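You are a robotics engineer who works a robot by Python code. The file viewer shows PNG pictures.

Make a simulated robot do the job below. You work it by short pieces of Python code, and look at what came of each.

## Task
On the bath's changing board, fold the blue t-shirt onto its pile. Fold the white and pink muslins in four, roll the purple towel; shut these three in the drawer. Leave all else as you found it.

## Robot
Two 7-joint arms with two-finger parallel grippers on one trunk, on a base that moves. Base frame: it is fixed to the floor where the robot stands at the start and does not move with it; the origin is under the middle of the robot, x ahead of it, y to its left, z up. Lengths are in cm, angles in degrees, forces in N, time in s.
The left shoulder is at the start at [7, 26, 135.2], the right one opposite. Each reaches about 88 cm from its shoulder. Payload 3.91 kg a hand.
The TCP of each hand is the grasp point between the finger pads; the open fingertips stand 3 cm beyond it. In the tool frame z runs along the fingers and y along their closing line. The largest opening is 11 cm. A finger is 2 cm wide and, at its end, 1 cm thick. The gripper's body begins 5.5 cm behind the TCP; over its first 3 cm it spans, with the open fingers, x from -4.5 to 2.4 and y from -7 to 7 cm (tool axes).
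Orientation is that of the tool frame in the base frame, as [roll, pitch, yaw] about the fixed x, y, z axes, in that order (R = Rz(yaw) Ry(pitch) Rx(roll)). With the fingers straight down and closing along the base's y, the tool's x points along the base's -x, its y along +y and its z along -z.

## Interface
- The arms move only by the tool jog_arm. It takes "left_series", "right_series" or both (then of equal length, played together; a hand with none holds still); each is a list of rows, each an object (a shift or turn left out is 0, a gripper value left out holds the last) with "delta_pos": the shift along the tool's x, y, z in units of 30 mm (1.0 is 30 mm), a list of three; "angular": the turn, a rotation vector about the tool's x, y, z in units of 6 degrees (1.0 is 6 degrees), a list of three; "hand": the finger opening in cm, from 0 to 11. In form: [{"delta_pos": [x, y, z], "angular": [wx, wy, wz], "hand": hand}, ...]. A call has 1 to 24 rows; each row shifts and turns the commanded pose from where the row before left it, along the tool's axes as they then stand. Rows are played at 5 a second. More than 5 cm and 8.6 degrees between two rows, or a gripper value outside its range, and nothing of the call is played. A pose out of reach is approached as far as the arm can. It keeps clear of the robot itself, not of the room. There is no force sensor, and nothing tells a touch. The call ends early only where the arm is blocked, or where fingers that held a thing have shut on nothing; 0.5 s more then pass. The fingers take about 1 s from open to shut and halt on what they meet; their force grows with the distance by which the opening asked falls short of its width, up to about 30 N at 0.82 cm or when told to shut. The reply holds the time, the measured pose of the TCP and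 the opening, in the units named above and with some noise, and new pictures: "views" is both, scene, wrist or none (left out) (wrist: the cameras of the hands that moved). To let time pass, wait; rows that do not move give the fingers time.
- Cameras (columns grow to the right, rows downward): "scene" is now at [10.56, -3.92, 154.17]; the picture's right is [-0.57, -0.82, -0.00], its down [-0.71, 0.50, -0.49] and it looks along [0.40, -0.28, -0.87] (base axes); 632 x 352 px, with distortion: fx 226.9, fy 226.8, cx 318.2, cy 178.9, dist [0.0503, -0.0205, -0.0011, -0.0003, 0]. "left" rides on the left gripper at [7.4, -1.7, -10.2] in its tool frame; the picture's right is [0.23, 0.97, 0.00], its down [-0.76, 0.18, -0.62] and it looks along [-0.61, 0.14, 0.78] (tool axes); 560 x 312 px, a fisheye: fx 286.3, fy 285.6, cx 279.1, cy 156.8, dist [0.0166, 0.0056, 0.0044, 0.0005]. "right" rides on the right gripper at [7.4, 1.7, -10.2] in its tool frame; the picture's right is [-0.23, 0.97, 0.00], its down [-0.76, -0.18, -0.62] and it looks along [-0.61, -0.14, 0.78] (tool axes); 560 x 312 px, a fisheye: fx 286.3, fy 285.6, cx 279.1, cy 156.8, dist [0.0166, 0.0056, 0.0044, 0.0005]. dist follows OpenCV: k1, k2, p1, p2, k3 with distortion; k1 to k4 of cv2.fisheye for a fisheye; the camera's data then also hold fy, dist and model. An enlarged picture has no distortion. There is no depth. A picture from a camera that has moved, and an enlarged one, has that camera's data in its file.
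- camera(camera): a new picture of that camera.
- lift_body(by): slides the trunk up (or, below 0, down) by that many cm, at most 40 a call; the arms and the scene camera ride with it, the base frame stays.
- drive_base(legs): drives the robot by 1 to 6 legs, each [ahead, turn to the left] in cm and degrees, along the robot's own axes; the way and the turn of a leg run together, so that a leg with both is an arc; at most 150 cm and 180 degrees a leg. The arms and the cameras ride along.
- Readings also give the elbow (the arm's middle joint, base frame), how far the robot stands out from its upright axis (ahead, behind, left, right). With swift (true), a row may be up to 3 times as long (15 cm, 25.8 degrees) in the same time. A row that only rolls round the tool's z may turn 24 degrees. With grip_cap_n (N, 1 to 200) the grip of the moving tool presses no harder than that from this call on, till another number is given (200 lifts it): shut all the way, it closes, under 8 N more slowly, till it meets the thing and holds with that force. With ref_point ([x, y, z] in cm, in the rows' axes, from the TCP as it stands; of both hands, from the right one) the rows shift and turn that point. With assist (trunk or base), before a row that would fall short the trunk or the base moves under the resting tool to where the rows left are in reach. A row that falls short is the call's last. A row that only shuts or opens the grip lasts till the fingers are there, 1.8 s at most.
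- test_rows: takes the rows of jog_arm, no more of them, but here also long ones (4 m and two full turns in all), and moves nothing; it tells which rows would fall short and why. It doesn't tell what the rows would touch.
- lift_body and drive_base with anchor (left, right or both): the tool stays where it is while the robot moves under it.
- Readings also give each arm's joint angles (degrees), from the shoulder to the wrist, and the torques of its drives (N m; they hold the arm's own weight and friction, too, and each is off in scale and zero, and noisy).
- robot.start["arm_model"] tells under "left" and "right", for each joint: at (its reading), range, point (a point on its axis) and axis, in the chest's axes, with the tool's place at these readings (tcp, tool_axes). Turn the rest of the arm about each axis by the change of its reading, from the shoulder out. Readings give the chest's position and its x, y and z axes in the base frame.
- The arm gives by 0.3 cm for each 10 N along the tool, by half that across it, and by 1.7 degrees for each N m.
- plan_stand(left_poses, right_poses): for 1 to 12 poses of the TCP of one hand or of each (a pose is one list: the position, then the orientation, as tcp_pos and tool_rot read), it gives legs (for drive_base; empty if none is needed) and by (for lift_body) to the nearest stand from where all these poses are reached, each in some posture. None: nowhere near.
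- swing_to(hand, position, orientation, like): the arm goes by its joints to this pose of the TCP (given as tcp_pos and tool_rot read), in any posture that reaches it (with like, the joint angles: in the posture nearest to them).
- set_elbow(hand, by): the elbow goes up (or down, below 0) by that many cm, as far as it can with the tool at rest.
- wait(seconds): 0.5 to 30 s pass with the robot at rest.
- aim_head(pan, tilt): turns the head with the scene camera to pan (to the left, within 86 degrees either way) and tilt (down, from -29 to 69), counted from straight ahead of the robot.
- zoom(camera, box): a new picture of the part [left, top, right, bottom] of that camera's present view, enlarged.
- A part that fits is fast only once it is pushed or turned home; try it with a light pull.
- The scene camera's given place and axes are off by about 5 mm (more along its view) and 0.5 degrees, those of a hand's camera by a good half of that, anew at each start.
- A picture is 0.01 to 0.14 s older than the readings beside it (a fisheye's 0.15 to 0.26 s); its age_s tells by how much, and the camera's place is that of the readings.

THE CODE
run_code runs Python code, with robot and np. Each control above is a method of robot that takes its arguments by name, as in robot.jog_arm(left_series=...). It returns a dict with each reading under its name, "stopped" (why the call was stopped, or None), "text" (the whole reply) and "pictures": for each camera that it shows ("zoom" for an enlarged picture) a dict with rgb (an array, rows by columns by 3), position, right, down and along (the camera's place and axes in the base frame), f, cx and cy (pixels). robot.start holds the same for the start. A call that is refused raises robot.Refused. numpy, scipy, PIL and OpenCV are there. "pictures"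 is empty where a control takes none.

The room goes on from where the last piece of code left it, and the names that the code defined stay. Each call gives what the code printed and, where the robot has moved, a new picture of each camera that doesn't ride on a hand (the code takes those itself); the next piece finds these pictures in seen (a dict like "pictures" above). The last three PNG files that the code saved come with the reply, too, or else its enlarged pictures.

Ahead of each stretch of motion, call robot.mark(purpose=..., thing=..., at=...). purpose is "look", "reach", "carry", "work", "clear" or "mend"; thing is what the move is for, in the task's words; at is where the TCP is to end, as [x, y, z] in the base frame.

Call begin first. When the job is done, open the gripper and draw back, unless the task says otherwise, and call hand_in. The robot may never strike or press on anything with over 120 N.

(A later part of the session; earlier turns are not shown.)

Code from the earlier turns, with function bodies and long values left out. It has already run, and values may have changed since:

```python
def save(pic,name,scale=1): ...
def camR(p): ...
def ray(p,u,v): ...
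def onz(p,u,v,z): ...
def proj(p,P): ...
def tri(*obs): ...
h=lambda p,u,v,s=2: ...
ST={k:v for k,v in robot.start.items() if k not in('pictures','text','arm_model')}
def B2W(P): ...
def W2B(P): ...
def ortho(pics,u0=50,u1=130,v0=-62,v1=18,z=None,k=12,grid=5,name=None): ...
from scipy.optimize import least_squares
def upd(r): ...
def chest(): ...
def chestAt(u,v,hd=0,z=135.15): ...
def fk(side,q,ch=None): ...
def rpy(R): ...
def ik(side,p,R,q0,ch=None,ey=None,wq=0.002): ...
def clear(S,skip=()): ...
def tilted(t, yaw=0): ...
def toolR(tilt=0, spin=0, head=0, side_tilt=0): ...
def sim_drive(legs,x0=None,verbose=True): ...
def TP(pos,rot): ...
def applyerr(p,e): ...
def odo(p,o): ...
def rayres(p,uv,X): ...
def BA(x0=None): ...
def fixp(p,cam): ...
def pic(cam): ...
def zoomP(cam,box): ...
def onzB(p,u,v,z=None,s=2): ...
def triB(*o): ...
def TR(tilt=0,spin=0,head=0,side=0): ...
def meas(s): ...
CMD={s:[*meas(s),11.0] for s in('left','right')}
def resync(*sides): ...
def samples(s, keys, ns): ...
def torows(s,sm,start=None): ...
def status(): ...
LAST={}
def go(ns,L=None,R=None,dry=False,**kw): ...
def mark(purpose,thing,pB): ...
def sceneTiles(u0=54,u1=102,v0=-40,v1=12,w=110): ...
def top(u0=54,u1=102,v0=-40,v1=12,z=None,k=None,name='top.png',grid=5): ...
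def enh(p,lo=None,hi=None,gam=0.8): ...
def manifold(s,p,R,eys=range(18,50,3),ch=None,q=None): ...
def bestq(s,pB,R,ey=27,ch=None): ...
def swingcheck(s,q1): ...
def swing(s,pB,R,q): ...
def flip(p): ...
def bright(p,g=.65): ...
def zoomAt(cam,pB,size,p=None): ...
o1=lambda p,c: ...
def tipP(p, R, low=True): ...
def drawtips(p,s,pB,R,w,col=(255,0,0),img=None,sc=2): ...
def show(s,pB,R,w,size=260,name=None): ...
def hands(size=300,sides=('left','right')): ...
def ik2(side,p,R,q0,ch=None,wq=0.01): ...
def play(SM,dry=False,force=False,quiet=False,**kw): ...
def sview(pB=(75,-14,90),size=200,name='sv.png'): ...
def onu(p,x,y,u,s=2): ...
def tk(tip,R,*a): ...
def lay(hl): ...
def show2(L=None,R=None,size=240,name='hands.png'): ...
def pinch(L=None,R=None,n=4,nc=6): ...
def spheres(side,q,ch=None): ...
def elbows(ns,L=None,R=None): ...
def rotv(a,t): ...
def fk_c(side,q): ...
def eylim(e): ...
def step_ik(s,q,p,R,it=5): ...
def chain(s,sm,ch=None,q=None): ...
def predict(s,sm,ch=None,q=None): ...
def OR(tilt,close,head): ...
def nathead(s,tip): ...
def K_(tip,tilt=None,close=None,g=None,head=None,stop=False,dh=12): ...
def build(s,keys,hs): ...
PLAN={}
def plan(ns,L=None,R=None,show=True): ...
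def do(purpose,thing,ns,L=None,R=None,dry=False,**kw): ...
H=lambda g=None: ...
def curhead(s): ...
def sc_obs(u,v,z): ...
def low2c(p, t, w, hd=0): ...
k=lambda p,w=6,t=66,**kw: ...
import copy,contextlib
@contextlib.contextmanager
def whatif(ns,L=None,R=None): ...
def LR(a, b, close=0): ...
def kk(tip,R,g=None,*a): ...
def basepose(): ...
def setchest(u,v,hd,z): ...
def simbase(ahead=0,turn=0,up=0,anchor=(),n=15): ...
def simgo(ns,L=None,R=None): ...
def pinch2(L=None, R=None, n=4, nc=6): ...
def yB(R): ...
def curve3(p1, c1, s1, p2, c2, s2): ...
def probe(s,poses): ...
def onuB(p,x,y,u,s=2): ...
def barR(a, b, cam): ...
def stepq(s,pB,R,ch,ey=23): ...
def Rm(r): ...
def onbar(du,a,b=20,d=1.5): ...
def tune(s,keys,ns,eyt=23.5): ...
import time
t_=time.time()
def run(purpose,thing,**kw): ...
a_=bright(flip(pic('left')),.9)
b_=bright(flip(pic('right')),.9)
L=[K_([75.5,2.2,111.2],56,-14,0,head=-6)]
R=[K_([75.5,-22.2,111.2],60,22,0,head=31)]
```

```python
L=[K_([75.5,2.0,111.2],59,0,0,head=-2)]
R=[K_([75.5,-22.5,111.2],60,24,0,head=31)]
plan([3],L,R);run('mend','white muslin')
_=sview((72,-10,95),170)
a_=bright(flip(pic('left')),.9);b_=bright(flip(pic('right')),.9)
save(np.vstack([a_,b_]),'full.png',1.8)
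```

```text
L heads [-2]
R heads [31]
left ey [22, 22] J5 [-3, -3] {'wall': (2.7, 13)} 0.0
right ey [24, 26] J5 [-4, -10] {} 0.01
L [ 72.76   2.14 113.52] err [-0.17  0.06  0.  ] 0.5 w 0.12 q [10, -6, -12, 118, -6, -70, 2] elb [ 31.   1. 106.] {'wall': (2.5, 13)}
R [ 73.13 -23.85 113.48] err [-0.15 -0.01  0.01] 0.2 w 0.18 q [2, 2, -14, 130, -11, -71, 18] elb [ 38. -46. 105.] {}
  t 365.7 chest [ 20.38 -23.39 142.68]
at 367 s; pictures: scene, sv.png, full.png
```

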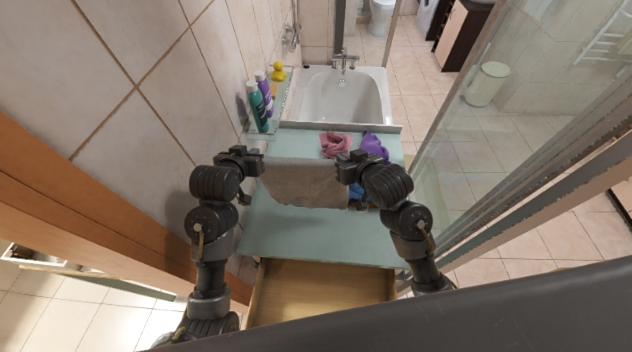

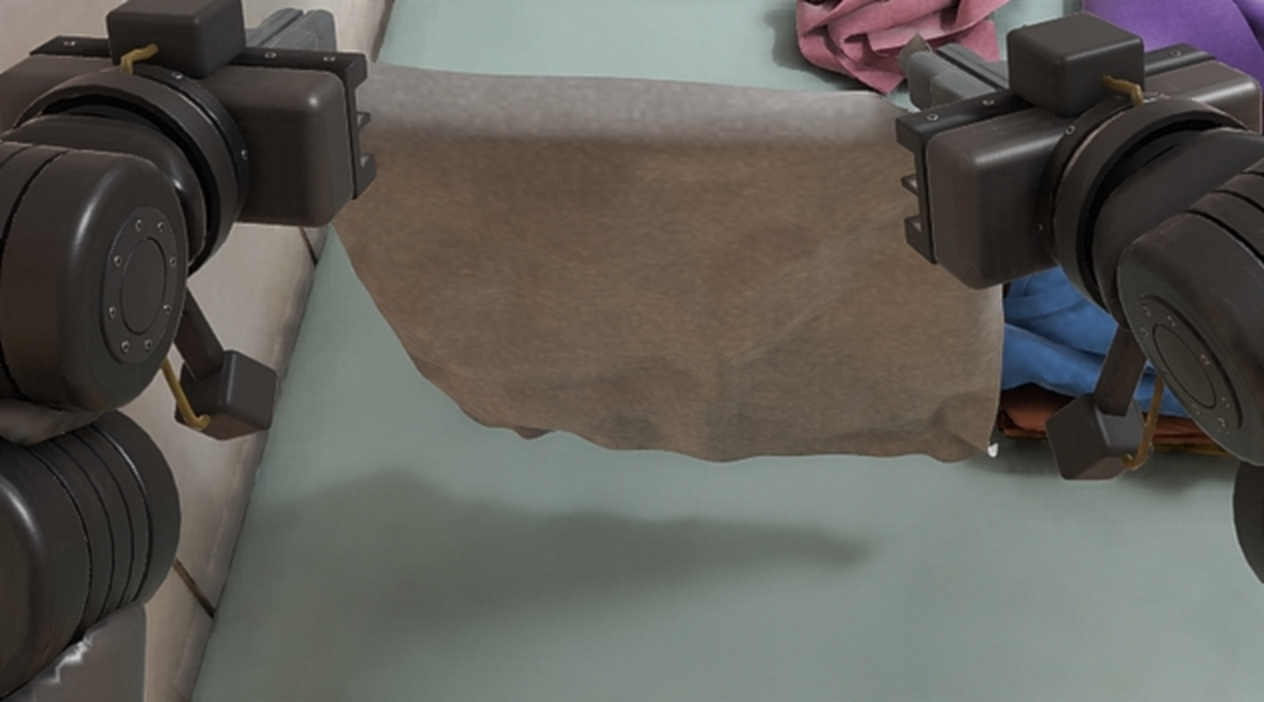

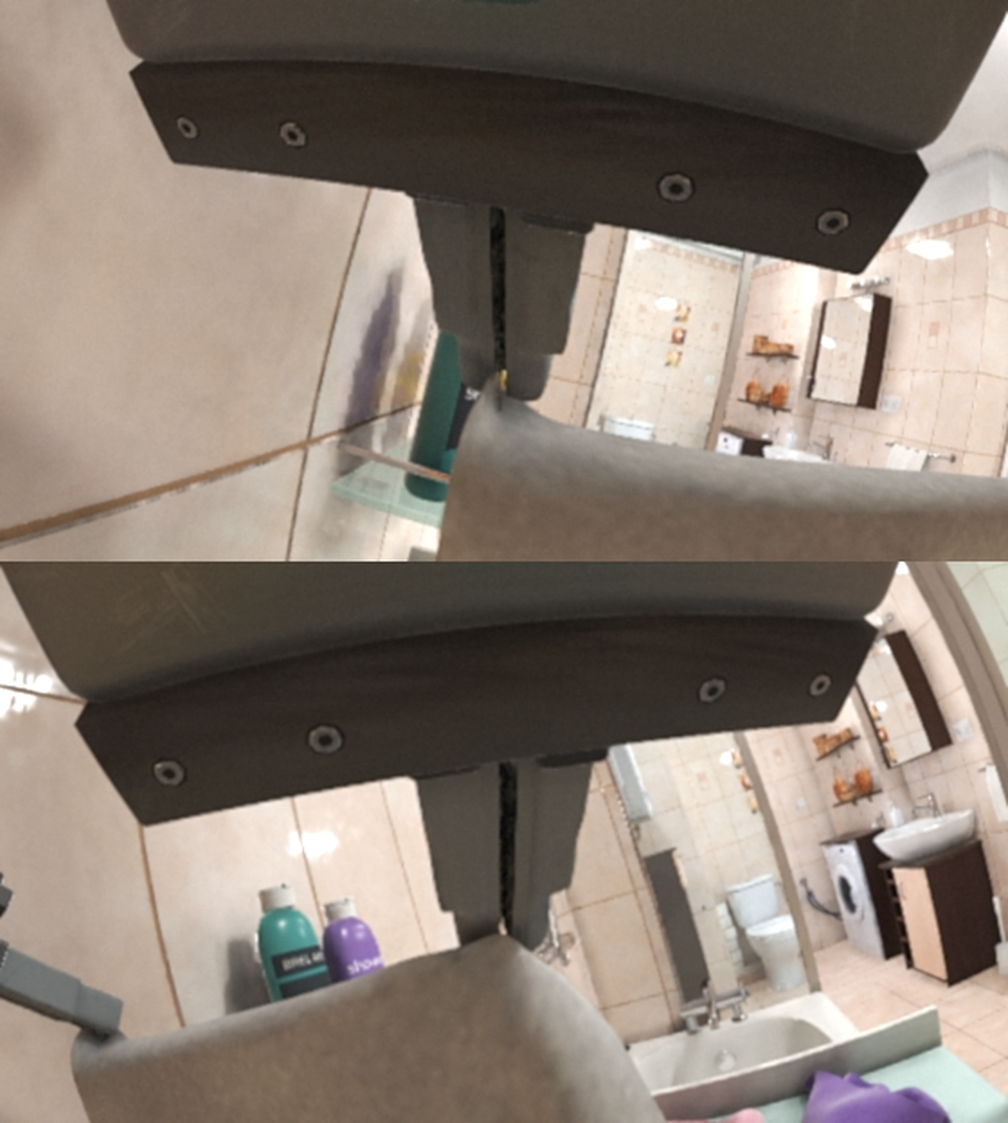

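```python
S=LAST['sv']
for x,y in((335,228),(410,358),(470,412),(530,437),(600,448),(720,461),(945,461),(992,455)):
    print((x,y),onuB(S,x,y,74),onuB(S,x,y,76))
zr=zoomP('right',[0,0,560,312]);print(zr['rgb'].shape)
```

```text
(335, 228) [ 74.    3.2 100.6] [76.   4.4 97.6]
(410, 358) [74.   2.  89.5] [76.   3.1 86. ]
(470, 412) [74.  -0.2 84.3] [76.   0.8 80.5]
(530, 437) [74.  -3.1 82. ] [76.  -2.2 78.1]
(600, 448) [74.  -6.8 81.3] [76.  -6.1 77.5]
(720, 461) [ 74.  -13.2  80.9] [ 76.  -12.8  77. ]
(945, 461) [ 74.  -25.1  82.9] [ 76.  -25.3  79. ]
(992, 455) [ 74.  -27.4  83.9] [ 76.  -27.7  80.1]
(560, 560, 3)
at 367 s; pictures: 846_zoom.png
```

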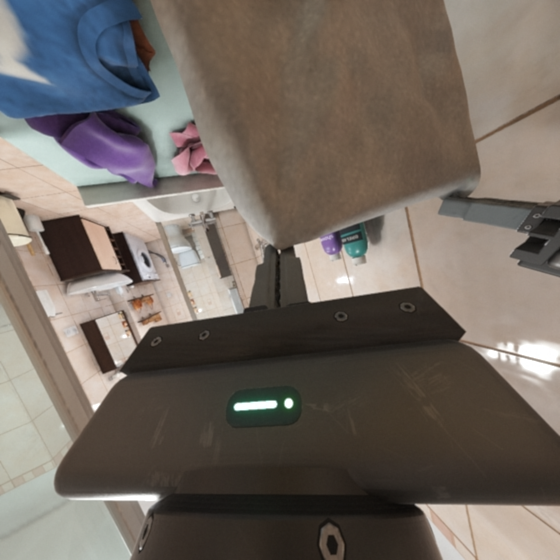

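```python
L=[K_([75.5,2.3,109],56,0,0),K_([67,2.3,102],49,0,0),K_([56.5,2.3,94],42,0,0)]
R=[K_([75.5,-21.9,109],57,24,0),K_([67,-21.7,102],49,24,0),K_([56.5,-21.4,94],42,24,0)]
plan([2,6,7],L,R);run('work','white muslin')
top(48,84,-32,12)
hands(300)
```

```text
tilts [55, 49, 42]
 tilts [57, 49, 42]
L heads [-1, -3, -1]
R heads [30, 36, 46]
left ey [23, 23, 23, 22, 22, 23, 24, 24] J5 [0, 1, -3, -9, -12, -8, -4, -2] {'wall': (2.2, 13)} 0.0
right ey [24, 23, 23, 23, 23, 23, 24, 24] J5 [-2, 4, 1, 0, -1, -2, -2, -2] {} 0.0
L [54.36  2.35 96.79] err [-0.13  0.   -0.04] 0.3 w 0.12 q [-20, -3, -8, 124, -4, -62, -6] elb [ 11.  -2. 106.] {'wall': (2.5, 13)}
R [ 55.   -22.86  96.77] err [-0.1  -0.04 -0.03] 0.2 w 0.18 q [-26, -1, -21, 126, 0, -62, 6] elb [ 20. -49. 107.] {}
  t 370.5 chest [ 20.41 -23.41 142.7 ]
at 371 s; pictures: scene, top.png, hands.png
```

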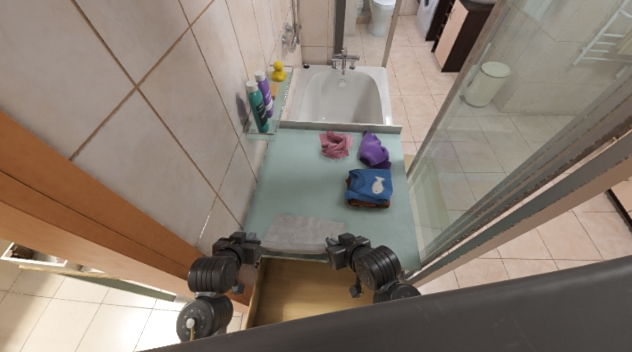

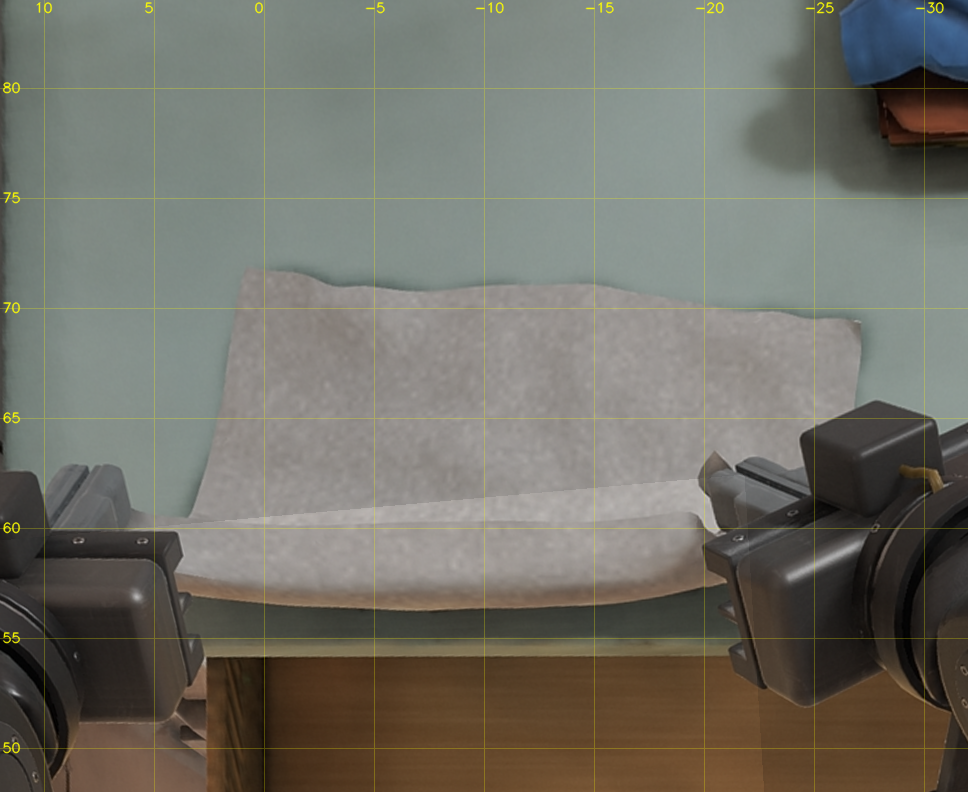

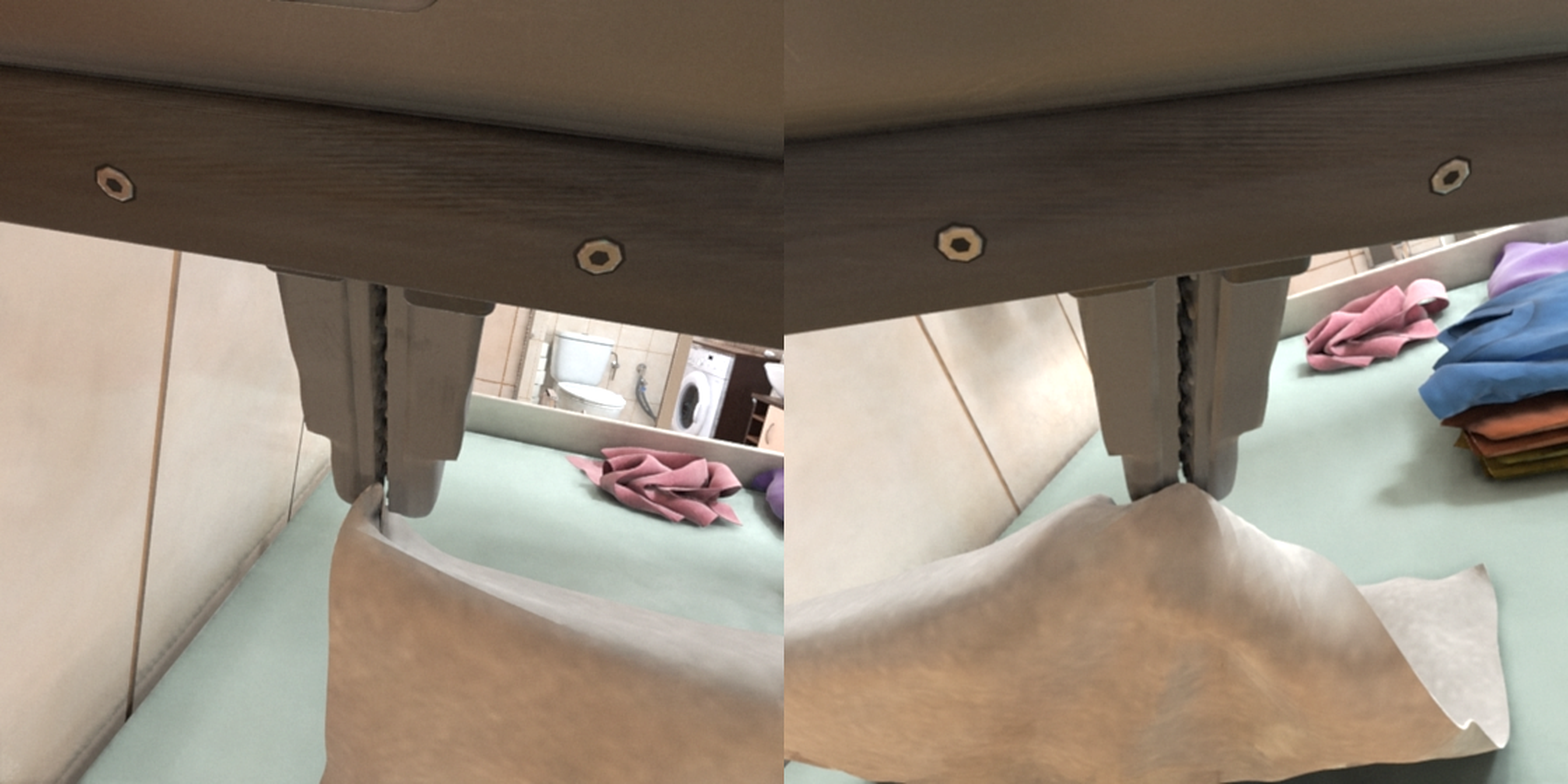

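```python
L=[K_([62,1.2,92.5],40,-3,0),K_([68,-0.2,88],37,-6,0),K_([71.2,-0.8,81.4],35,-8,0)]
R=[K_([60.8,-22.4,92.5],40,20,0),K_([65.6,-23.7,88],37,14,0),K_([68.3,-24.3,81.4],35,8,0,head=18)]
plan([4,5,6],L,R);run('work','white muslin')
top(48,84,-32,12)
hands(300)
```

```text
tilts [40, 37, 35]
 tilts [40, 37]
L heads [-5, -5, -5]
R heads [41, 31, 18]
left ey [23, 23, 22, 22, 22, 22, 22, 22] J5 [-4, -7, -6, -2, 0, 1, 1, 1] {'wall': (2.6, 13)} 0.0
right ey [24, 24, 24, 23, 23, 23, 22, 22] J5 [-1, -1, 2, 7, 12, 18, 23, 25] {} 0.0
L [69.41 -0.66 84.38] err [-0.07 -0.01  0.01] 0.3 w 0.12 q [5, -5, -16, 79, 1, -50, -9] elb [ 28.   1. 106.] {}
R [ 66.64 -24.83  84.36] err [-0.02 -0.   -0.01] 0.1 w 0.16 q [-8, -4, -22, 93, 25, -50, 1] elb [ 30. -44. 105.] {}
  t 374.0 chest [ 20.44 -23.45 142.7 ]
at 374 s; pictures: scene, top.png, hands.png
```

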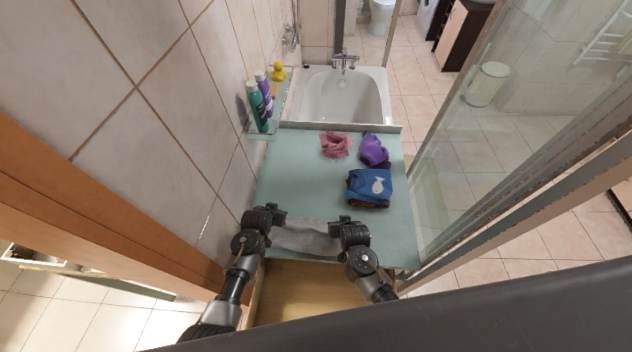

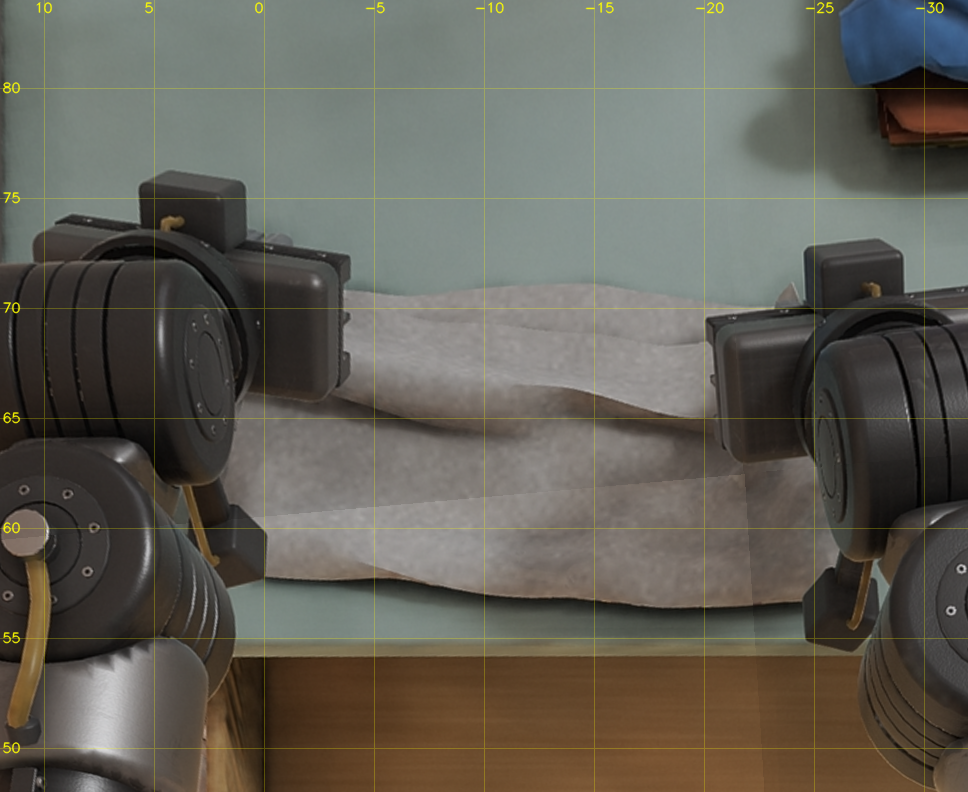

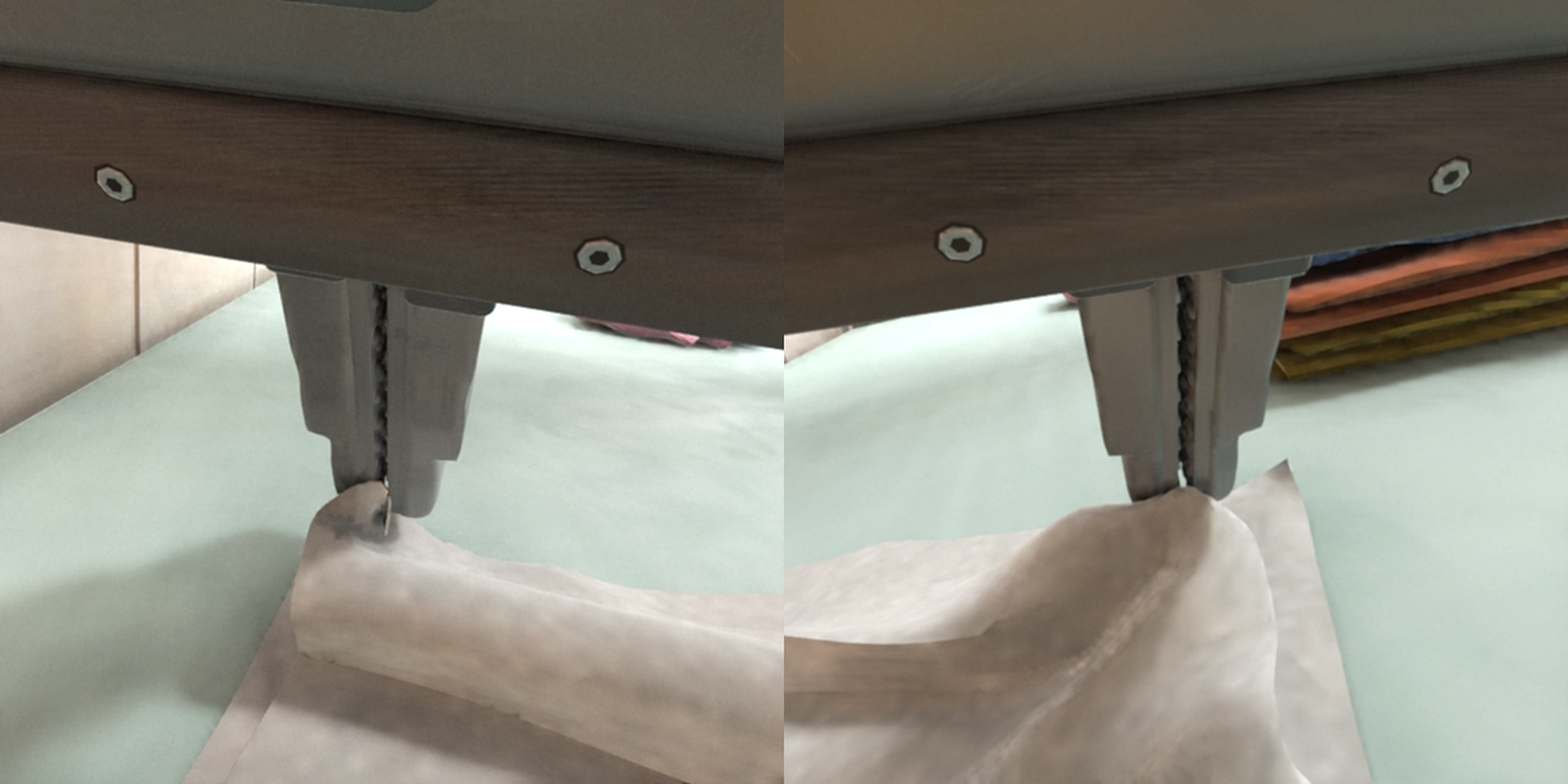

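```python
L=[K_([73.1,-0.9,81.3],35,-8,0,head=-6),K_([73.2,-0.9,80.7],35,-8,0,head=-6,stop=True),K_([73.2,-0.3,80.9],35,-8,2.5,head=-6,stop=True),K_([68,0,88],38,-5,3,head=-4)]
R=[K_([70.4,-24.5,81.3],35,8,0,head=16),K_([70.5,-24.5,80.6],35,8,0,head=16,stop=True),K_([70.6,-25.2,80.7],35,8,3,head=16,stop=True),K_([64,-29,88],38,10,3,head=22)]
plan([3,1,3,5],L,R);run('work','white muslin')
top(48,84,-32,12)
hands(300)
```

```text
L heads [-6, -6, -6, -4]
R heads [16, 16, 16, 22]
left ey [22, 21, 21, 21, 22, 22] J5 [0, 0, -1, -1, -1, 1] {} 0.01
right ey [22, 22, 22, 22, 23, 25] J5 [25, 25, 24, 23, 23, 22] {} 0.01
L [66.12  0.13 90.87] err [-0.04  0.   -0.05] 0.1 w 2.83 q [-1, -4, -16, 98, 2, -60, -8] elb [ 23.   1. 105.] {}
R [ 62.26 -29.69  90.91] err [-0.03  0.    0.  ] 0.1 w 3.06 q [-19, 1, -20, 114, 22, -56, 0] elb [ 25. -49. 106.] {}
  t 377.0 chest [ 20.47 -23.44 142.7 ]
at 377 s; pictures: scene, top.png, hands.png
```

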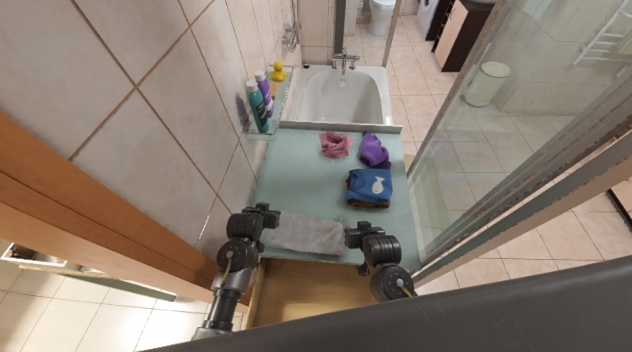

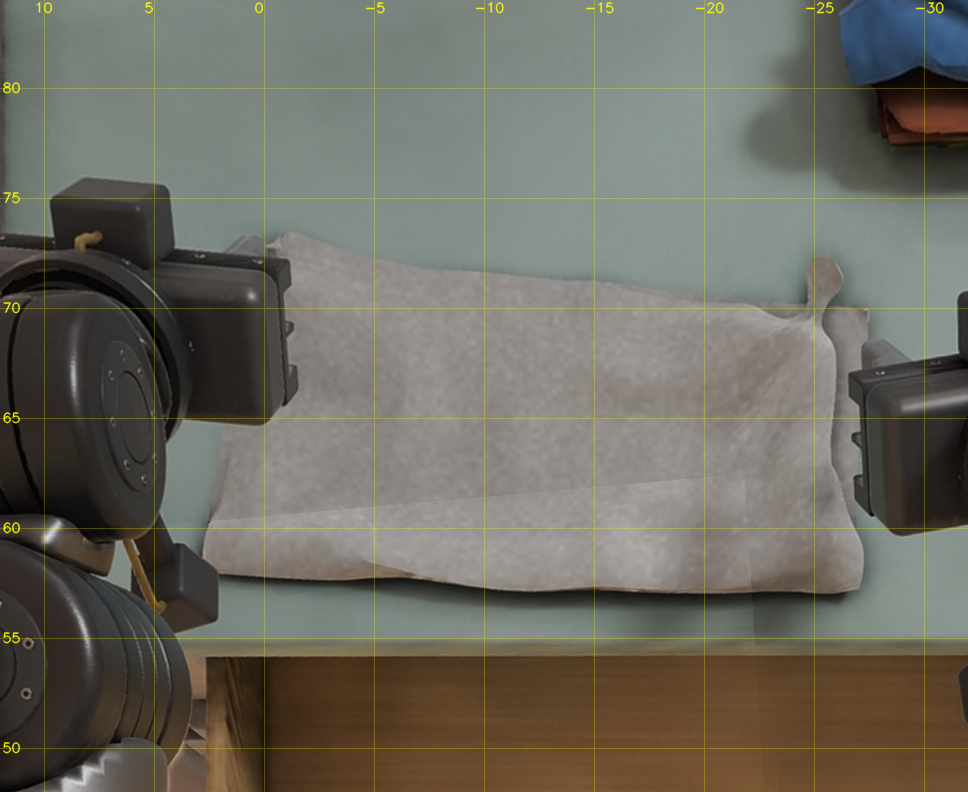

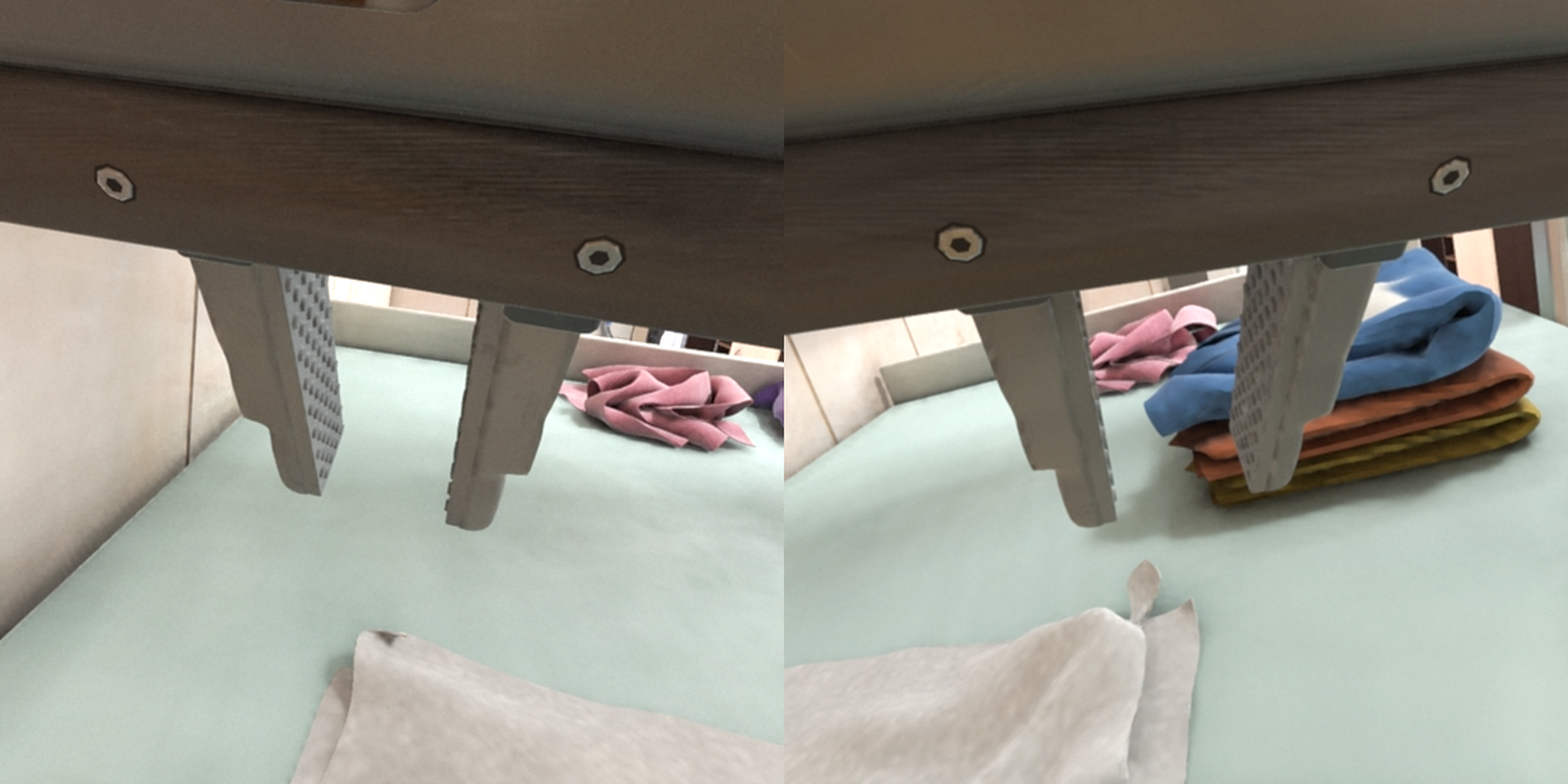

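```python
from scipy.spatial import cKDTree
def boxpts(x,y,z,d=.7):
    g=[np.linspace(a,b,max(2,int((b-a)/d)+1)) for a,b in(x,y,z)];X=np.stack(np.meshgrid(*g,indexing='ij'),-1)
    m=np.zeros(X.shape[:3],bool);m[[0,-1]]=1;m[:,[0,-1]]=1;m[:,:,[0,-1]]=1;return X[m]
def handpts(s,w):
    sg=1 if s=='right' else -1;P=[boxpts((-2.4,2.4),(-7,7),(-11,-5.5)),boxpts((-4.6,-2.4),(-2.3,2.3),(-9.5,-5.5))]
    for q in(1,-1):
        P+=[boxpts((-1,1),sorted((q*w/2,q*(w/2+1))),(1,3)),boxpts((-1.1,1.1),sorted((q*w/2,q*(w/2+2))),(-5.5,1))]
    a,zz=np.meshgrid(np.linspace(0,6.28,30),np.linspace(-23,-11,13));P.append(np.stack([4.4*np.cos(a),4.4*np.sin(a),zz],-1).reshape(-1,3))
    P.append(boxpts((6.3,10.3),(sg*1.9-1.9,sg*1.9+1.9),(-13.4,-9.4)));P.append(boxpts((3,7),(sg*1.2-.8,sg*1.2+.8),(-12.8,-11)))
    return np.vstack(P)
def handB(s,pB,R,w): return W2B(B2W(pB)+handpts(s,w)@R.T)
def gap(L,R): return cKDTree(handB('left',*L)).query(handB('right',*R))[0].min()
def pose(tip,t,hd,cl=None): R_=OR(t,hd if cl is None else cl,hd);return tipP(tip,R_),R_
nr,fr=[60,-24.5,80],[68,-24.2,80]
for far in('R','L'):
  for hn,hf in((30,50),(35,60),(45,45),(45,60),(55,55),(20,65),(30,70)):
    o=[]
    for tn,tf in((40,40),(50,35),(50,45),(58,40)):
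        if far=='R': g=gap((*pose(nr,tn,-hn),2.6),(*pose(fr,tf,hf),2.6))
        else: g=gap((*pose(fr,tf,-hf),2.6),(*pose(nr,tn,hn),2.6))
        o.append(round(g,1))
    if far=='R': print('near',hn,'far',hf,o)
print('side by side')
for d in(9,10,11):
    print(d,[(h_,t_,round(gap((*pose([60,-20+d/2,80],t_,-h_),2.6),(*pose([60,-20-d/2,80],t_,h_),2.6)),1)) for h_ in(25,32,40) for t_ in(35,45)])
```

```text
near 30 far 50 [np.float64(0.4), np.float64(2.0), np.float64(1.3), np.float64(2.3)]
near 35 far 60 [np.float64(1.8), np.float64(2.6), np.float64(2.2), np.float64(2.8)]
near 45 far 45 [np.float64(0.4), np.float64(2.0), np.float64(1.3), np.float64(1.9)]
near 45 far 60 [np.float64(1.9), np.float64(2.3), np.float64(2.3), np.float64(2.4)]
near 55 far 55 [np.float64(1.3), np.float64(1.9), np.float64(1.7), np.float64(1.8)]
near 20 far 65 [np.float64(1.9), np.float64(3.0), np.float64(2.2), np.float64(2.9)]
near 30 far 70 [np.float64(2.6), np.float64(3.2), np.float64(3.2), np.float64(3.3)]
side by side
9 [(25, 35, np.float64(0.0)), (25, 45, np.float64(0.0)), (32, 35, np.float64(0.2)), (32, 45, np.float64(1.7)), (40, 35, np.float64(2.0)), (40, 45, np.float64(3.8))]
10 [(25, 35, np.float64(0.2)), (25, 45, np.float64(1.0)), (32, 35, np.float64(1.2)), (32, 45, np.float64(2.7)), (40, 35, np.float64(3.0)), (40, 45, np.float64(4.8))]
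11 [(25, 35, np.float64(0.8)), (25, 45, np.float64(2.0)), (32, 35, np.float64(2.2)), (32, 45, np.float64(3.7)), (40, 35, np.float64(4.0)), (40, 45, np.float64(5.8))]
at 377 s; pictures: none, as the robot has not moved
```

```python
def gaps(ns,KL,KR):
    a=samples('left',KL,ns);b=samples('right',KR,ns)
    return [round(float(gap((W2B(x[0]),x[1],x[2]),(W2B(y[0]),y[1],y[2]))),1) for x,y in list(zip(a,b))[1::2]]
def simtest(stages):
    # stages: list of (ns,L,R); predicts all in turn and sends the thinned rows to test_rows
    SM={'left':[],'right':[]}
    with contextlib.ExitStack() as es:
        for ns,L,R in stages:
            KL,KR=plan(ns,L,R)
            if KL and KR: print(' gap',gaps(ns,KL,KR))
            for s,K in(('left',KL),('right',KR)): SM[s]+=samples(s,K,ns) if K else [tuple(CMD[s])]*sum(ns)
            es.enter_context(whatif(ns,KL,KR));print(' q',[np.round(ST[s+'_joint angles']).astype(int).tolist() for s in SM])
    n=len(SM['left']);k=int(np.ceil(n/24));idx=sorted(set(range(n-1,-1,-k)))
    print(robot.test_rows(**{s+'_series':torows(s,[SM[s][i] for i in idx]) for s in SM})['text'][:600])
def pair(p,tl,tr,hl,hr,g=0,d=(8.4,0.3,0),stop=False):
    return K_(list(p),tl,hl,g,head=hl,stop=stop),K_(list(np.add(p,d)),tr,hr,g,head=hr,stop=stop)
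def stage(ns,*ps): return (ns,[p[0] for p in ps],[p[1] for p in ps])
hl,hr=-24,66
st0=([6,6,3],[K_([61,-10,88],42,-12,2.6,head=-14),K_([58.7,-24,83.5],48,hl,2.6,head=hl),K_([58.9,-24.5,80],48,hl,2.6,head=hl)],[K_([66,-29,88],38,42,2.4,head=42),K_([67.3,-24.8,83.5],38,hr,2.4,head=hr),K_([67.3,-24.2,80],38,hr,2.4,head=hr)])
st1=stage([6,7],pair([59.5,-23,93],54,48,hl-4,hr-3),pair([60,-26,108.5],64,62,hl-8,hr-8))
st2=stage([2,6,6],pair([60,-25.5,106.3],62,60,hl-8,hr-8),pair([60,-17,100],56,52,hl-4,hr-4),pair([60,-7.5,93],50,44,hl,hr))
st3=stage([4,4,5],pair([60,-13,91.5],50,42,hl,hr),pair([60,-18.5,87.5],48,40,hl,hr),pair([60,-21.5,81.5],48,38,hl,hr))
simtest([st0,st1,st2,st3])
```

```text
L heads [-14, -24, -24]
R heads [42, 66, 66]
left ey [23, 23, 22, 21, 20, 20, 20, 20] J5 [2, 3, 6, 9, 10, 12, 12, 12] {} 0.0
right ey [27, 30, 33, 36, 37, 37, 36, 35] J5 [17, 1, -20, -37, -46, -48, -45, -41] {'post': (0.9, 8), 'glass': (1.7, 8)} 0.0
 gap [15.5, 12.9, 10.7, 7.7, 5.4, 3.6, 3.2]
 q [[-9, -6, -44, 79, 12, -28, -11], [1, 16, -18, 86, -41, -37, 10]]
L heads [-28, -32]
R heads [63, 58]
left ey [20, 20, 20, 20, 20, 20, 20] J5 [11, 7, 4, 3, 4, 8, 13] {} 0.0
right ey [35, 36, 36, 37, 39, 41, 42] J5 [-42, -46, -51, -55, -58, -60, -60] {'post': (-3.5, 8), 'glass': (-0.8, 8)} 0.0
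 gap [3.0, 3.0, 2.9, 2.6, 2.3, 2.2]
 q [[-10, -6, -50, 125, 13, -57, -20], [0, 26, -4, 133, -60, -36, 56]]
L heads [-32, -28, -24]
R heads [58, 62, 66]
left ey [20, 20, 20, 20, 20, 20, 20] J5 [11, 5, -4, -14, -23, -32, -37] {} 0.0
right ey [42, 40, 38, 35, 32, 29, 27] J5 [-60, -59, -59, -59, -55, -49, -43] {'post': (-3.2, 8), 'glass': (-0.6, 8)} 0.0
 gap [2.1, 2.2, 2.5, 2.7, 2.9, 3.1, 3.3]
 q [[-16, -10, -1, 114, -39, -52, -3], [11, 2, -26, 95, -41, -54, 21]]
L heads [-24, -24, -24]
R heads [66, 66, 66]
left ey [20, 20, 20, 20, 20, 20, 20] J5 [-34, -22, -11, -1, 3, 5, 6] {} 0.0
right ey [27, 28, 30, 32, 33, 34, 34] J5 [-42, -47, -49, -49, -47, -43, -41] {'post': (2.4, 7)} 0.0
 gap [3.3, 3.3, 3.3, 3.3, 3.3, 3.4]
 q [[-12, -7, -36, 85, 6, -31, -15], [4, 14, -20, 86, -41, -40, 13]]
every row is in reach
at 377 s; pictures: scene
```

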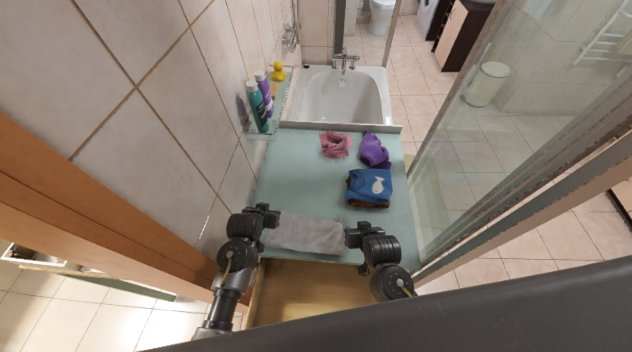

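```python
def pair(p,tl,tr,hl,hr,g=0,d=(8.4,0.3,0),stop=False):
    # p: near tip (right hand); the left one is d from it
    return K_(list(np.add(p,d)),tl,hl,g,head=hl,stop=stop),K_(list(p),tr,hr,g,head=hr,stop=stop)
for hl,hr in((-62,32),):
    st0=([6,6,3],[K_([68,-11,88],38,-32,2.4,head=-32),K_([67.3,-23.6,83.5],38,hl,2.4,head=hl),K_([67.3,-24.2,80],38,hl,2.4,head=hl)],[K_([60,-28,87],44,26,2.6,head=27),K_([58.7,-24.8,83.5],48,hr,2.6,head=hr),K_([58.9,-24.5,80],48,hr,2.6,head=hr)])
    st1=stage([6,7],pair([59.5,-25,93],48,54,hl+3,hr+3),pair([60,-30,108.5],60,62,hl+5,hr+5))
    st2=stage([2,6,6],pair([60,-29.5,106.3],58,60,hl+5,hr+5),pair([60,-21,100],50,56,hl+4,hr+6),pair([60,-12,93],42,50,hl+6,hr+10))
    st3=stage([4,4,5],pair([60,-17,91.5],40,50,hl+4,hr+7),pair([60,-22.5,87.5],39,48,hl+2,hr+3),pair([60,-25.5,81.5],38,48,hl,hr))
    simtest([st0,st1,st2,st3])
```

```text
L heads [-32, -62, -62]
R heads [27, 32, 32]
left ey [22, 21, 20, 20, 20, 20, 19, 19] J5 [-2, -12, -24, -34, -43, -45, -41, -37] {} 0.0
right ey [26, 27, 29, 29, 30, 29, 29, 29] J5 [21, 20, 19, 17, 15, 14, 14, 13] {} 0.0
 gap [15.7, 13.5, 11.6, 9.0, 5.6, 3.8, 3.3]
 q [[18, -8, -32, 57, -37, -40, -10], [-22, 6, -28, 97, 13, -26, -2]]
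L heads [-59, -57]
R heads [35, 37]
left ey [19, 20, 20, 20, 20, 19, 19] J5 [-39, -45, -52, -58, -62, -63, -63] {} 0.0
right ey [29, 30, 31, 32, 34, 37, 41] J5 [13, 13, 13, 12, 11, 10, 10] {} 6.15
 gap [3.1, 3.0, 3.0, 2.9, 2.8, 2.7]
 q [[20, -9, -31, 101, -63, -49, 36], [-31, 26, -24, 143, 10, -48, 5]]
L heads [-57, -58, -56]
R heads [37, 38, 42]
left ey [19, 20, 22, 24, 26, 28, 29] J5 [-62, -62, -65, -68, -69, -69, -68] {'wall': (-3.4, 7)} 0.0
right ey [36, 37, 33, 28, 24, 21, 20] J5 [-10, 8, 8, 10, 12, 14, 17] {} 4.72
 gap [2.7, 2.7, 2.8, 2.9, 3.0, 3.0, 3.0]
 q [[21, 8, -25, 88, -68, -42, 29], [-18, -7, -33, 111, 18, -47, -23]]
L heads [-58, -60, -62]
R heads [39, 35, 32]
left ey [29, 27, 26, 24, 22, 21, 20] J5 [-67, -65, -60, -53, -47, -41, -38] {'wall': (-2.7, 7)} 0.0
right ey [20, 22, 24, 25, 26, 27, 27] J5 [16, 14, 11, 10, 8, 7, 7] {} 0.0
 gap [3.1, 3.2, 3.3, 3.3, 3.4, 3.5]
 q [[23, -6, -43, 57, -38, -36, 3], [-24, 4, -21, 100, 7, -29, -5]]
right hand would fall short: row 10 (row 10: joint 4 at its end (1 is at the shoulder); short by 2.6 cm and 1.0 degrees; another posture of the arm reaches the last pose; with assist the robot looks for a place from which the rows are in reach)
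at 377 s; pictures: scene
```

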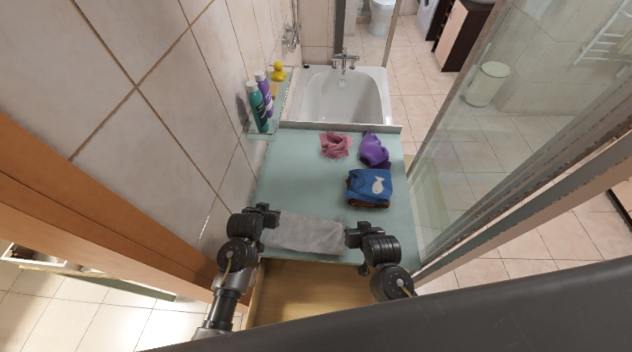

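```python
HP={s:{} for s in('left','right')}
def hp(s,w):
    w=round(w*2)/2
    if w not in HP[s]: P=handpts(s,w);HP[s][w]=(P[::3],cKDTree(P))
    return HP[s][w]
def gap2(a,b):
    # a,b: (p world,R,w) of left and right
    P=(a[0]+hp('left',a[2])[0]@a[1].T-b[0])@b[1];return hp('right',b[2])[1].query(P,distance_upper_bound=8)[0].min().clip(0,8)
def armcost(s,sm,eyt=25):
    c,C=chest();Q,Es,EL=chain(s,sm);ey=np.abs(EL[:,1]);lim=np.array([eylim(e) for e in EL]);dq=np.abs(np.diff(Q,axis=0)).max(1)
    cl=[]
    for q in Q[1::2]:
        o=clear(spheres(s,q),skip=('board','pile','rail','dfloor'));cl.append(min(v[0] for v in o.values()))
    return np.concatenate([np.maximum(0,ey-eyt)/12,np.maximum(0,lim+1-ey)/2,np.maximum(0,np.abs(Q[:,4])-60)/8,np.maximum(0,Q[:,3]-139)/3,Es*10,np.maximum(0,dq-9)/4,np.maximum(0,3-np.array(cl))*1.5])
def duo(ns,PL,PR,gmin=2.5,nfev=10,wh=14,wt=9):
    # keys: [tip,tilt,head,grip,free,stop]; close follows head; tunes free tilts and heads of both hands
    fi=[i for i,k in enumerate(PL) if k[4]]
    def mk(x):
        out=[]
        for j,P in enumerate((PL,PR)):
            K=[]
            for i,k in enumerate(P):
                t,hd=k[1],k[2]
                if i in fi: m=fi.index(i)*4+2*j;t+=x[m];hd+=x[m+1]
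                R_=OR(t,hd,hd);K.append((tipP(k[0],R_),R_,k[3])+(('s',) if len(k)>5 else ()))
            out.append(K)
        return out
    def f(x):
        KL,KR=mk(x);a=samples('left',KL,ns);b=samples('right',KR,ns);g=np.array([gap2(u,v) for u,v in list(zip(a,b))[::-2]])
        X=x.reshape(-1,4)
        return np.concatenate([armcost('left',a),armcost('right',b),np.maximum(0,gmin-g)*2,(X/np.array([wt,wh,wt,wh])).ravel(),(np.diff(X,axis=0)/10).ravel()])
    x=np.zeros(4*len(fi))
    if len(x): x=least_squares(f,x,x_scale=5,max_nfev=nfev,jac=lambda x:np.array([(f(x+.8*e)-f(x-.8*e))/1.6 for e in np.eye(len(x))]).T).x
    KL,KR=mk(x);PLAN.update(ns=ns,L=KL,R=KR)
    print('tl,hl,tr,hr',[(np.array([PL[i][1],PL[i][2],PR[i][1],PR[i][2]])+x[4*m:4*m+4]).round().astype(int).tolist() for m,i in enumerate(fi)]);elbows(ns,KL,KR);print(' gap',gaps(ns,KL,KR))
    return KL,KR
def two(keys,d):
    # keys: (left tip,tl,hl,tr,hr,free); the right tip is d from the left one
    return [[list(k[0]),k[1],k[2],0,k[5]] for k in keys],[[list(np.add(k[0],d)),k[3],k[4],0,k[5]] for k in keys]
t_=time.time()
with whatif([1]):
    for s,(tip,t,hd),ey in(('left',([58.9,-24.5,80],48,-28),22),('right',([67.3,-24.2,80],38,62),24)):
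        p_,R_=pose(tip,t,hd);q,e=bestq(s,p_,R_,ey=ey);ST[s+'_joint angles']=q.tolist();CMD[s]=[B2W(p_),R_,0];print(q.round(),e)
    ns=[5,6,2,5,5,4,4,4]
    duo(ns,*two([([59.5,-22,93],54,-30,48,58,1),([60,-23,108.5],62,-32,60,54,1),([60,-22.5,106.3],61,-31,59,55,1),([60,-14,100],56,-24,52,60,1),([60,-4.5,93],50,-14,44,70,1),([60,-10,91.5],50,-18,42,68,1),([60,-15.5,87.5],48,-22,40,65,1),([60,-18.5,81.5],48,-26,38,62,1)],(8.4,.3,0)),nfev=6)
print(time.time()-t_)
```

```text
[ -6.  -3. -48.  80.   9. -29.  -6.] 0.000839643139903107
[ -4.  -4.   9.  86. -46. -49. -13.] 0.0025860493089278082
tl,hl,tr,hr [[55, -31, 53, 56], [63, -33, 61, 56], [62, -32, 63, 56], [56, -24, 53, 60], [50, -13, 44, 70], [50, -18, 42, 68], [48, -22, 40, 65], [48, -26, 38, 62]]
left ey [23, 25, 27, 26, 25, 24, 24, 26, 29, 31, 33, 34, 33, 31, 29, 28, 27, 26] J5 [8, 5, 2, 1, 1, 1, 4, 5, 3, 3, 3, 3, 4, 6, 8, 8, 6, 4] {} 0.01
right ey [23, 22, 21, 23, 29, 31, 28, 25, 21, 20, 20, 20, 20, 22, 23, 25, 26, 26] J5 [-48, -54, -61, -73, -79, -82, -76, -74, -70, -58, -47, -43, -45, -49, -50, -47, -40, -36] {'post': (2.7, 8), 'glass': (2.9, 9)} 0.0
 gap [2.6, 2.0, 1.7, 1.7, 1.8, 1.7, 1.7, 1.9, 2.2, 2.8, 3.4, 3.5, 3.4, 3.3, 3.2, 3.1, 3.0]
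7.929868698120117
at 377 s; pictures: none, as the robot has not moved
```

```python
def two(keys,sep=8.4):
    # keys: (left tip,tl,hl,tr,hr,angle of the line to the right tip,free)
    return [[list(k[0]),k[1],k[2],0,k[6]] for k in keys],[[list(np.add(k[0],[sep*np.cos(np.radians(k[5])),sep*np.sin(np.radians(k[5])),0])),k[3],k[4],0,k[6]] for k in keys]
dl=np.array([np.cos(np.radians(72)),np.sin(np.radians(72)),0]);P0=np.array([60.3,-23.5,0])
def at(s_,z_): return P0+dl*s_+[0,0,z_]
with whatif([1]):
    for s,(tip,t,hd),ey in(('left',([58.9,-24.5,80],48,-28),22),('right',([67.3,-24.2,80],38,62),24)):
        p_,R_=pose(tip,t,hd);q,e=bestq(s,p_,R_,ey=ey);ST[s+'_joint angles']=q.tolist();CMD[s]=[B2W(p_),R_,0]
    ns=[5,6,2,5,5,4,4,4]
    duo(ns,*two([([59.5,-22,93],54,-36,46,54,-6,1),(at(0,108.5),60,-45,56,44,-18,1),(at(.5,106.3),60,-45,55,45,-18,1),(at(9,100),56,-38,50,50,-18,1),(at(18,93),50,-28,44,56,-18,1),(at(13,91.5),50,-32,42,54,-18,1),(at(7.5,87.5),48,-38,40,50,-18,1),(at(4.5,81.5),48,-42,38,46,-18,1)]),nfev=10)
```

```text
tl,hl,tr,hr [[49, -38, 43, 48], [59, -44, 57, 40], [61, -44, 58, 46], [57, -37, 53, 49], [51, -22, 44, 56], [50, -31, 42, 54], [48, -38, 40, 50], [48, -42, 38, 46]]
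left ey [23, 26, 27, 26, 25, 25, 25, 27, 29, 30, 30, 29, 29, 29, 28, 27, 26, 26] J5 [7, -2, -14, -30, -52, -57, -46, -44, -43, -38, -28, -22, -25, -28, -27, -25, -23, -22] {'wall': (2.9, 9)} 0.01
right ey [23, 21, 20, 20, 27, 30, 28, 24, 20, 20, 20, 20, 20, 21, 22, 23, 24, 25] J5 [-47, -49, -53, -69, -78, -80, -77, -73, -61, -44, -33, -28, -29, -32, -32, -29, -23, -19] {'post': (3.0, 9), 'glass': (2.6, 9)} 0.01
 gap [2.8, 2.5, 2.0, 1.8, 2.1, 2.6, 3.5, 3.5, 3.5, 3.7, 3.9, 4.0, 4.0, 3.9, 3.8, 3.6, 3.4]
at 377 s; pictures: none, as the robot has not moved
```

```python
for eyR in(25,29):
  with whatif([1]):
    for s,(tip,t,hd),ey in(('left',([58.9,-24.5,80],48,-28),22),('right',([67.3,-24.2,80],38,62),eyR)):
        p_,R_=pose(tip,t,hd);q,e=bestq(s,p_,R_,ey=ey);ST[s+'_joint angles']=q.tolist();CMD[s]=[B2W(p_),R_,0]
    ns=[5,6,2,5,5,4,4,4]
    duo(ns,*two([([60,-21,93],56,-34,54,52,-8,1),(at(1.5,108.5),70,-38,70,42,-18,1),(at(2,106.3),69,-38,69,43,-18,1),(at(10.5,100),60,-34,59,48,-18,1),(at(19.5,93),50,-22,46,54,-18,1),(at(14.5,91.5),50,-30,42,52,-18,1),(at(9,87.5),48,-36,40,49,-18,1),(at(6,81.5),48,-40,38,46,-18,1)]),nfev=10)
```

```text
tl,hl,tr,hr [[47, -37, 55, 53], [65, -42, 70, 43], [68, -39, 69, 45], [60, -31, 59, 50], [50, -18, 46, 55], [50, -28, 42, 52], [48, -35, 40, 49], [48, -39, 38, 46]]
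left ey [23, 26, 26, 25, 25, 25, 24, 24, 26, 27, 27, 27, 27, 27, 26, 25, 25, 25] J5 [7, -2, -16, -33, -46, -45, -33, -31, -32, -30, -25, -21, -24, -27, -26, -24, -23, -22] {'wall': (3.4, 9)} 0.01
right ey [25, 23, 22, 21, 21, 21, 22, 20, 20, 20, 20, 20, 20, 21, 22, 24, 24, 25] J5 [-47, -52, -56, -59, -60, -60, -61, -60, -50, -39, -29, -24, -24, -25, -25, -24, -20, -17] {} 0.0
 gap [2.9, 2.9, 2.4, 2.3, 2.6, 2.8, 3.1, 3.3, 3.4, 3.6, 3.6, 3.7, 3.7, 3.6, 3.5, 3.4, 3.3]
tl,hl,tr,hr [[46, -37, 54, 53], [65, -42, 70, 43], [68, -38, 69, 45], [60, -31, 59, 51], [50, -18, 46, 56], [50, -27, 42, 53], [48, -34, 40, 50], [48, -39, 38, 46]]
left ey [23, 26, 26, 25, 25, 25, 24, 24, 26, 27, 27, 27, 27, 27, 26, 25, 25, 25] J5 [7, -2, -16, -33, -45, -44, -32, -30, -31, -29, -24, -20, -23, -27, -26, -24, -22, -21] {} 0.01
right ey [29, 28, 27, 26, 26, 26, 26, 25, 23, 20, 20, 20, 20, 21, 22, 24, 24, 25] J5 [-44, -46, -48, -48, -48, -48, -48, -48, -46, -41, -31, -25, -25, -26, -26, -25, -21, -18] {} 0.01
 gap [2.9, 2.9, 2.4, 2.3, 2.5, 2.7, 3.0, 3.3, 3.5, 3.7, 3.7, 3.8, 3.7, 3.7, 3.6, 3.4, 3.3]
at 377 s; pictures: none, as the robot has not moved
```

```python
pR_,RRg=pose([67.3,-24.5,83.3],38,62);q,e=bestq('right',pR_,RRg,ey=29);swingcheck('right',q)
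mark('reach','white muslin',pR_)
swing('right',pR_,RRg,q)
pL_,RLg=pose([58.8,-24.2,83.3],48,-28)
KL=[(*pose([61,-11,87.5],43,-18),2.6),(pL_,RLg,2.6)];KR=[(None,None,2.4),(None,None,2.4)]
print(gaps([5,6],KL,KR));go([5,6],L=KL,R=KR)
gL=tipP([59.1,-24.8,79.95],RLg);gR=tipP([67.5,-24.0,79.95],RRg)
show2((gL,RLg,2.6),(gR,RRg,2.4),200)
```

```text
right q [ -4.   4.  -0.  94. -50. -49.   4.] elb [ 35. -49. 105.] {'board': (3.8, 16, np.float64(1.0)), 'pile': (1.7, 17, np.float64(0.8))} path [[62.0, -30.0, 91.0], [65.0, -28.0, 90.0], [66.0, -27.0, 89.0], [67.0, -26.0, 88.0], [67.0, -26.0, 87.0], [66.0, -26.0, 86.0]]
L [66.06  0.12 90.9 ] err [-0.1  -0.   -0.02] 0.1 w 2.83 q [-1, -4, -16, 98, 2, -60, -8] elb [ 23.   1. 105.] {}
R [ 66.47 -26.17  86.2 ] err [ 0.04 -0.04 -0.02] 0.2 w 3.06 q [-3, 6, -2, 93, -50, -48, 6] elb [ 36. -50. 105.] {}
  t 379.2 chest [ 20.4  -23.44 142.67]
[14.8, 11.1, 8.2, 5.0, 3.3]
rows 11 max step 3.0 cm 3.3 deg
  left q [-12, -7, -39, 88, 6, -35, -16] ikerr 0.00 dq 3 maxJ5 6 elb [ 17.  -4. 106.] {}
  right q [-3, 6, -2, 94, -49, -48, 6] ikerr 0.00 dq 0 maxJ5 49 elb [ 36. -50. 105.] {}
  test: every row is in reach
L [ 56.69 -23.15  85.96] err [-0.14  0.   -0.02] 0.4 w 2.53 q [-14, -8, -37, 88, 5, -34, -18] elb [ 16.  -5. 106.] {}
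R [ 66.41 -26.09  86.17] err [-0.03  0.04 -0.05] 0.2 w 2.35 q [-4, 6, -2, 93, -49, -48, 6] elb [ 36. -50. 105.] {}
  t 381.9 chest [ 20.42 -23.43 142.72]
at 382 s; pictures: scene, hands.png
```

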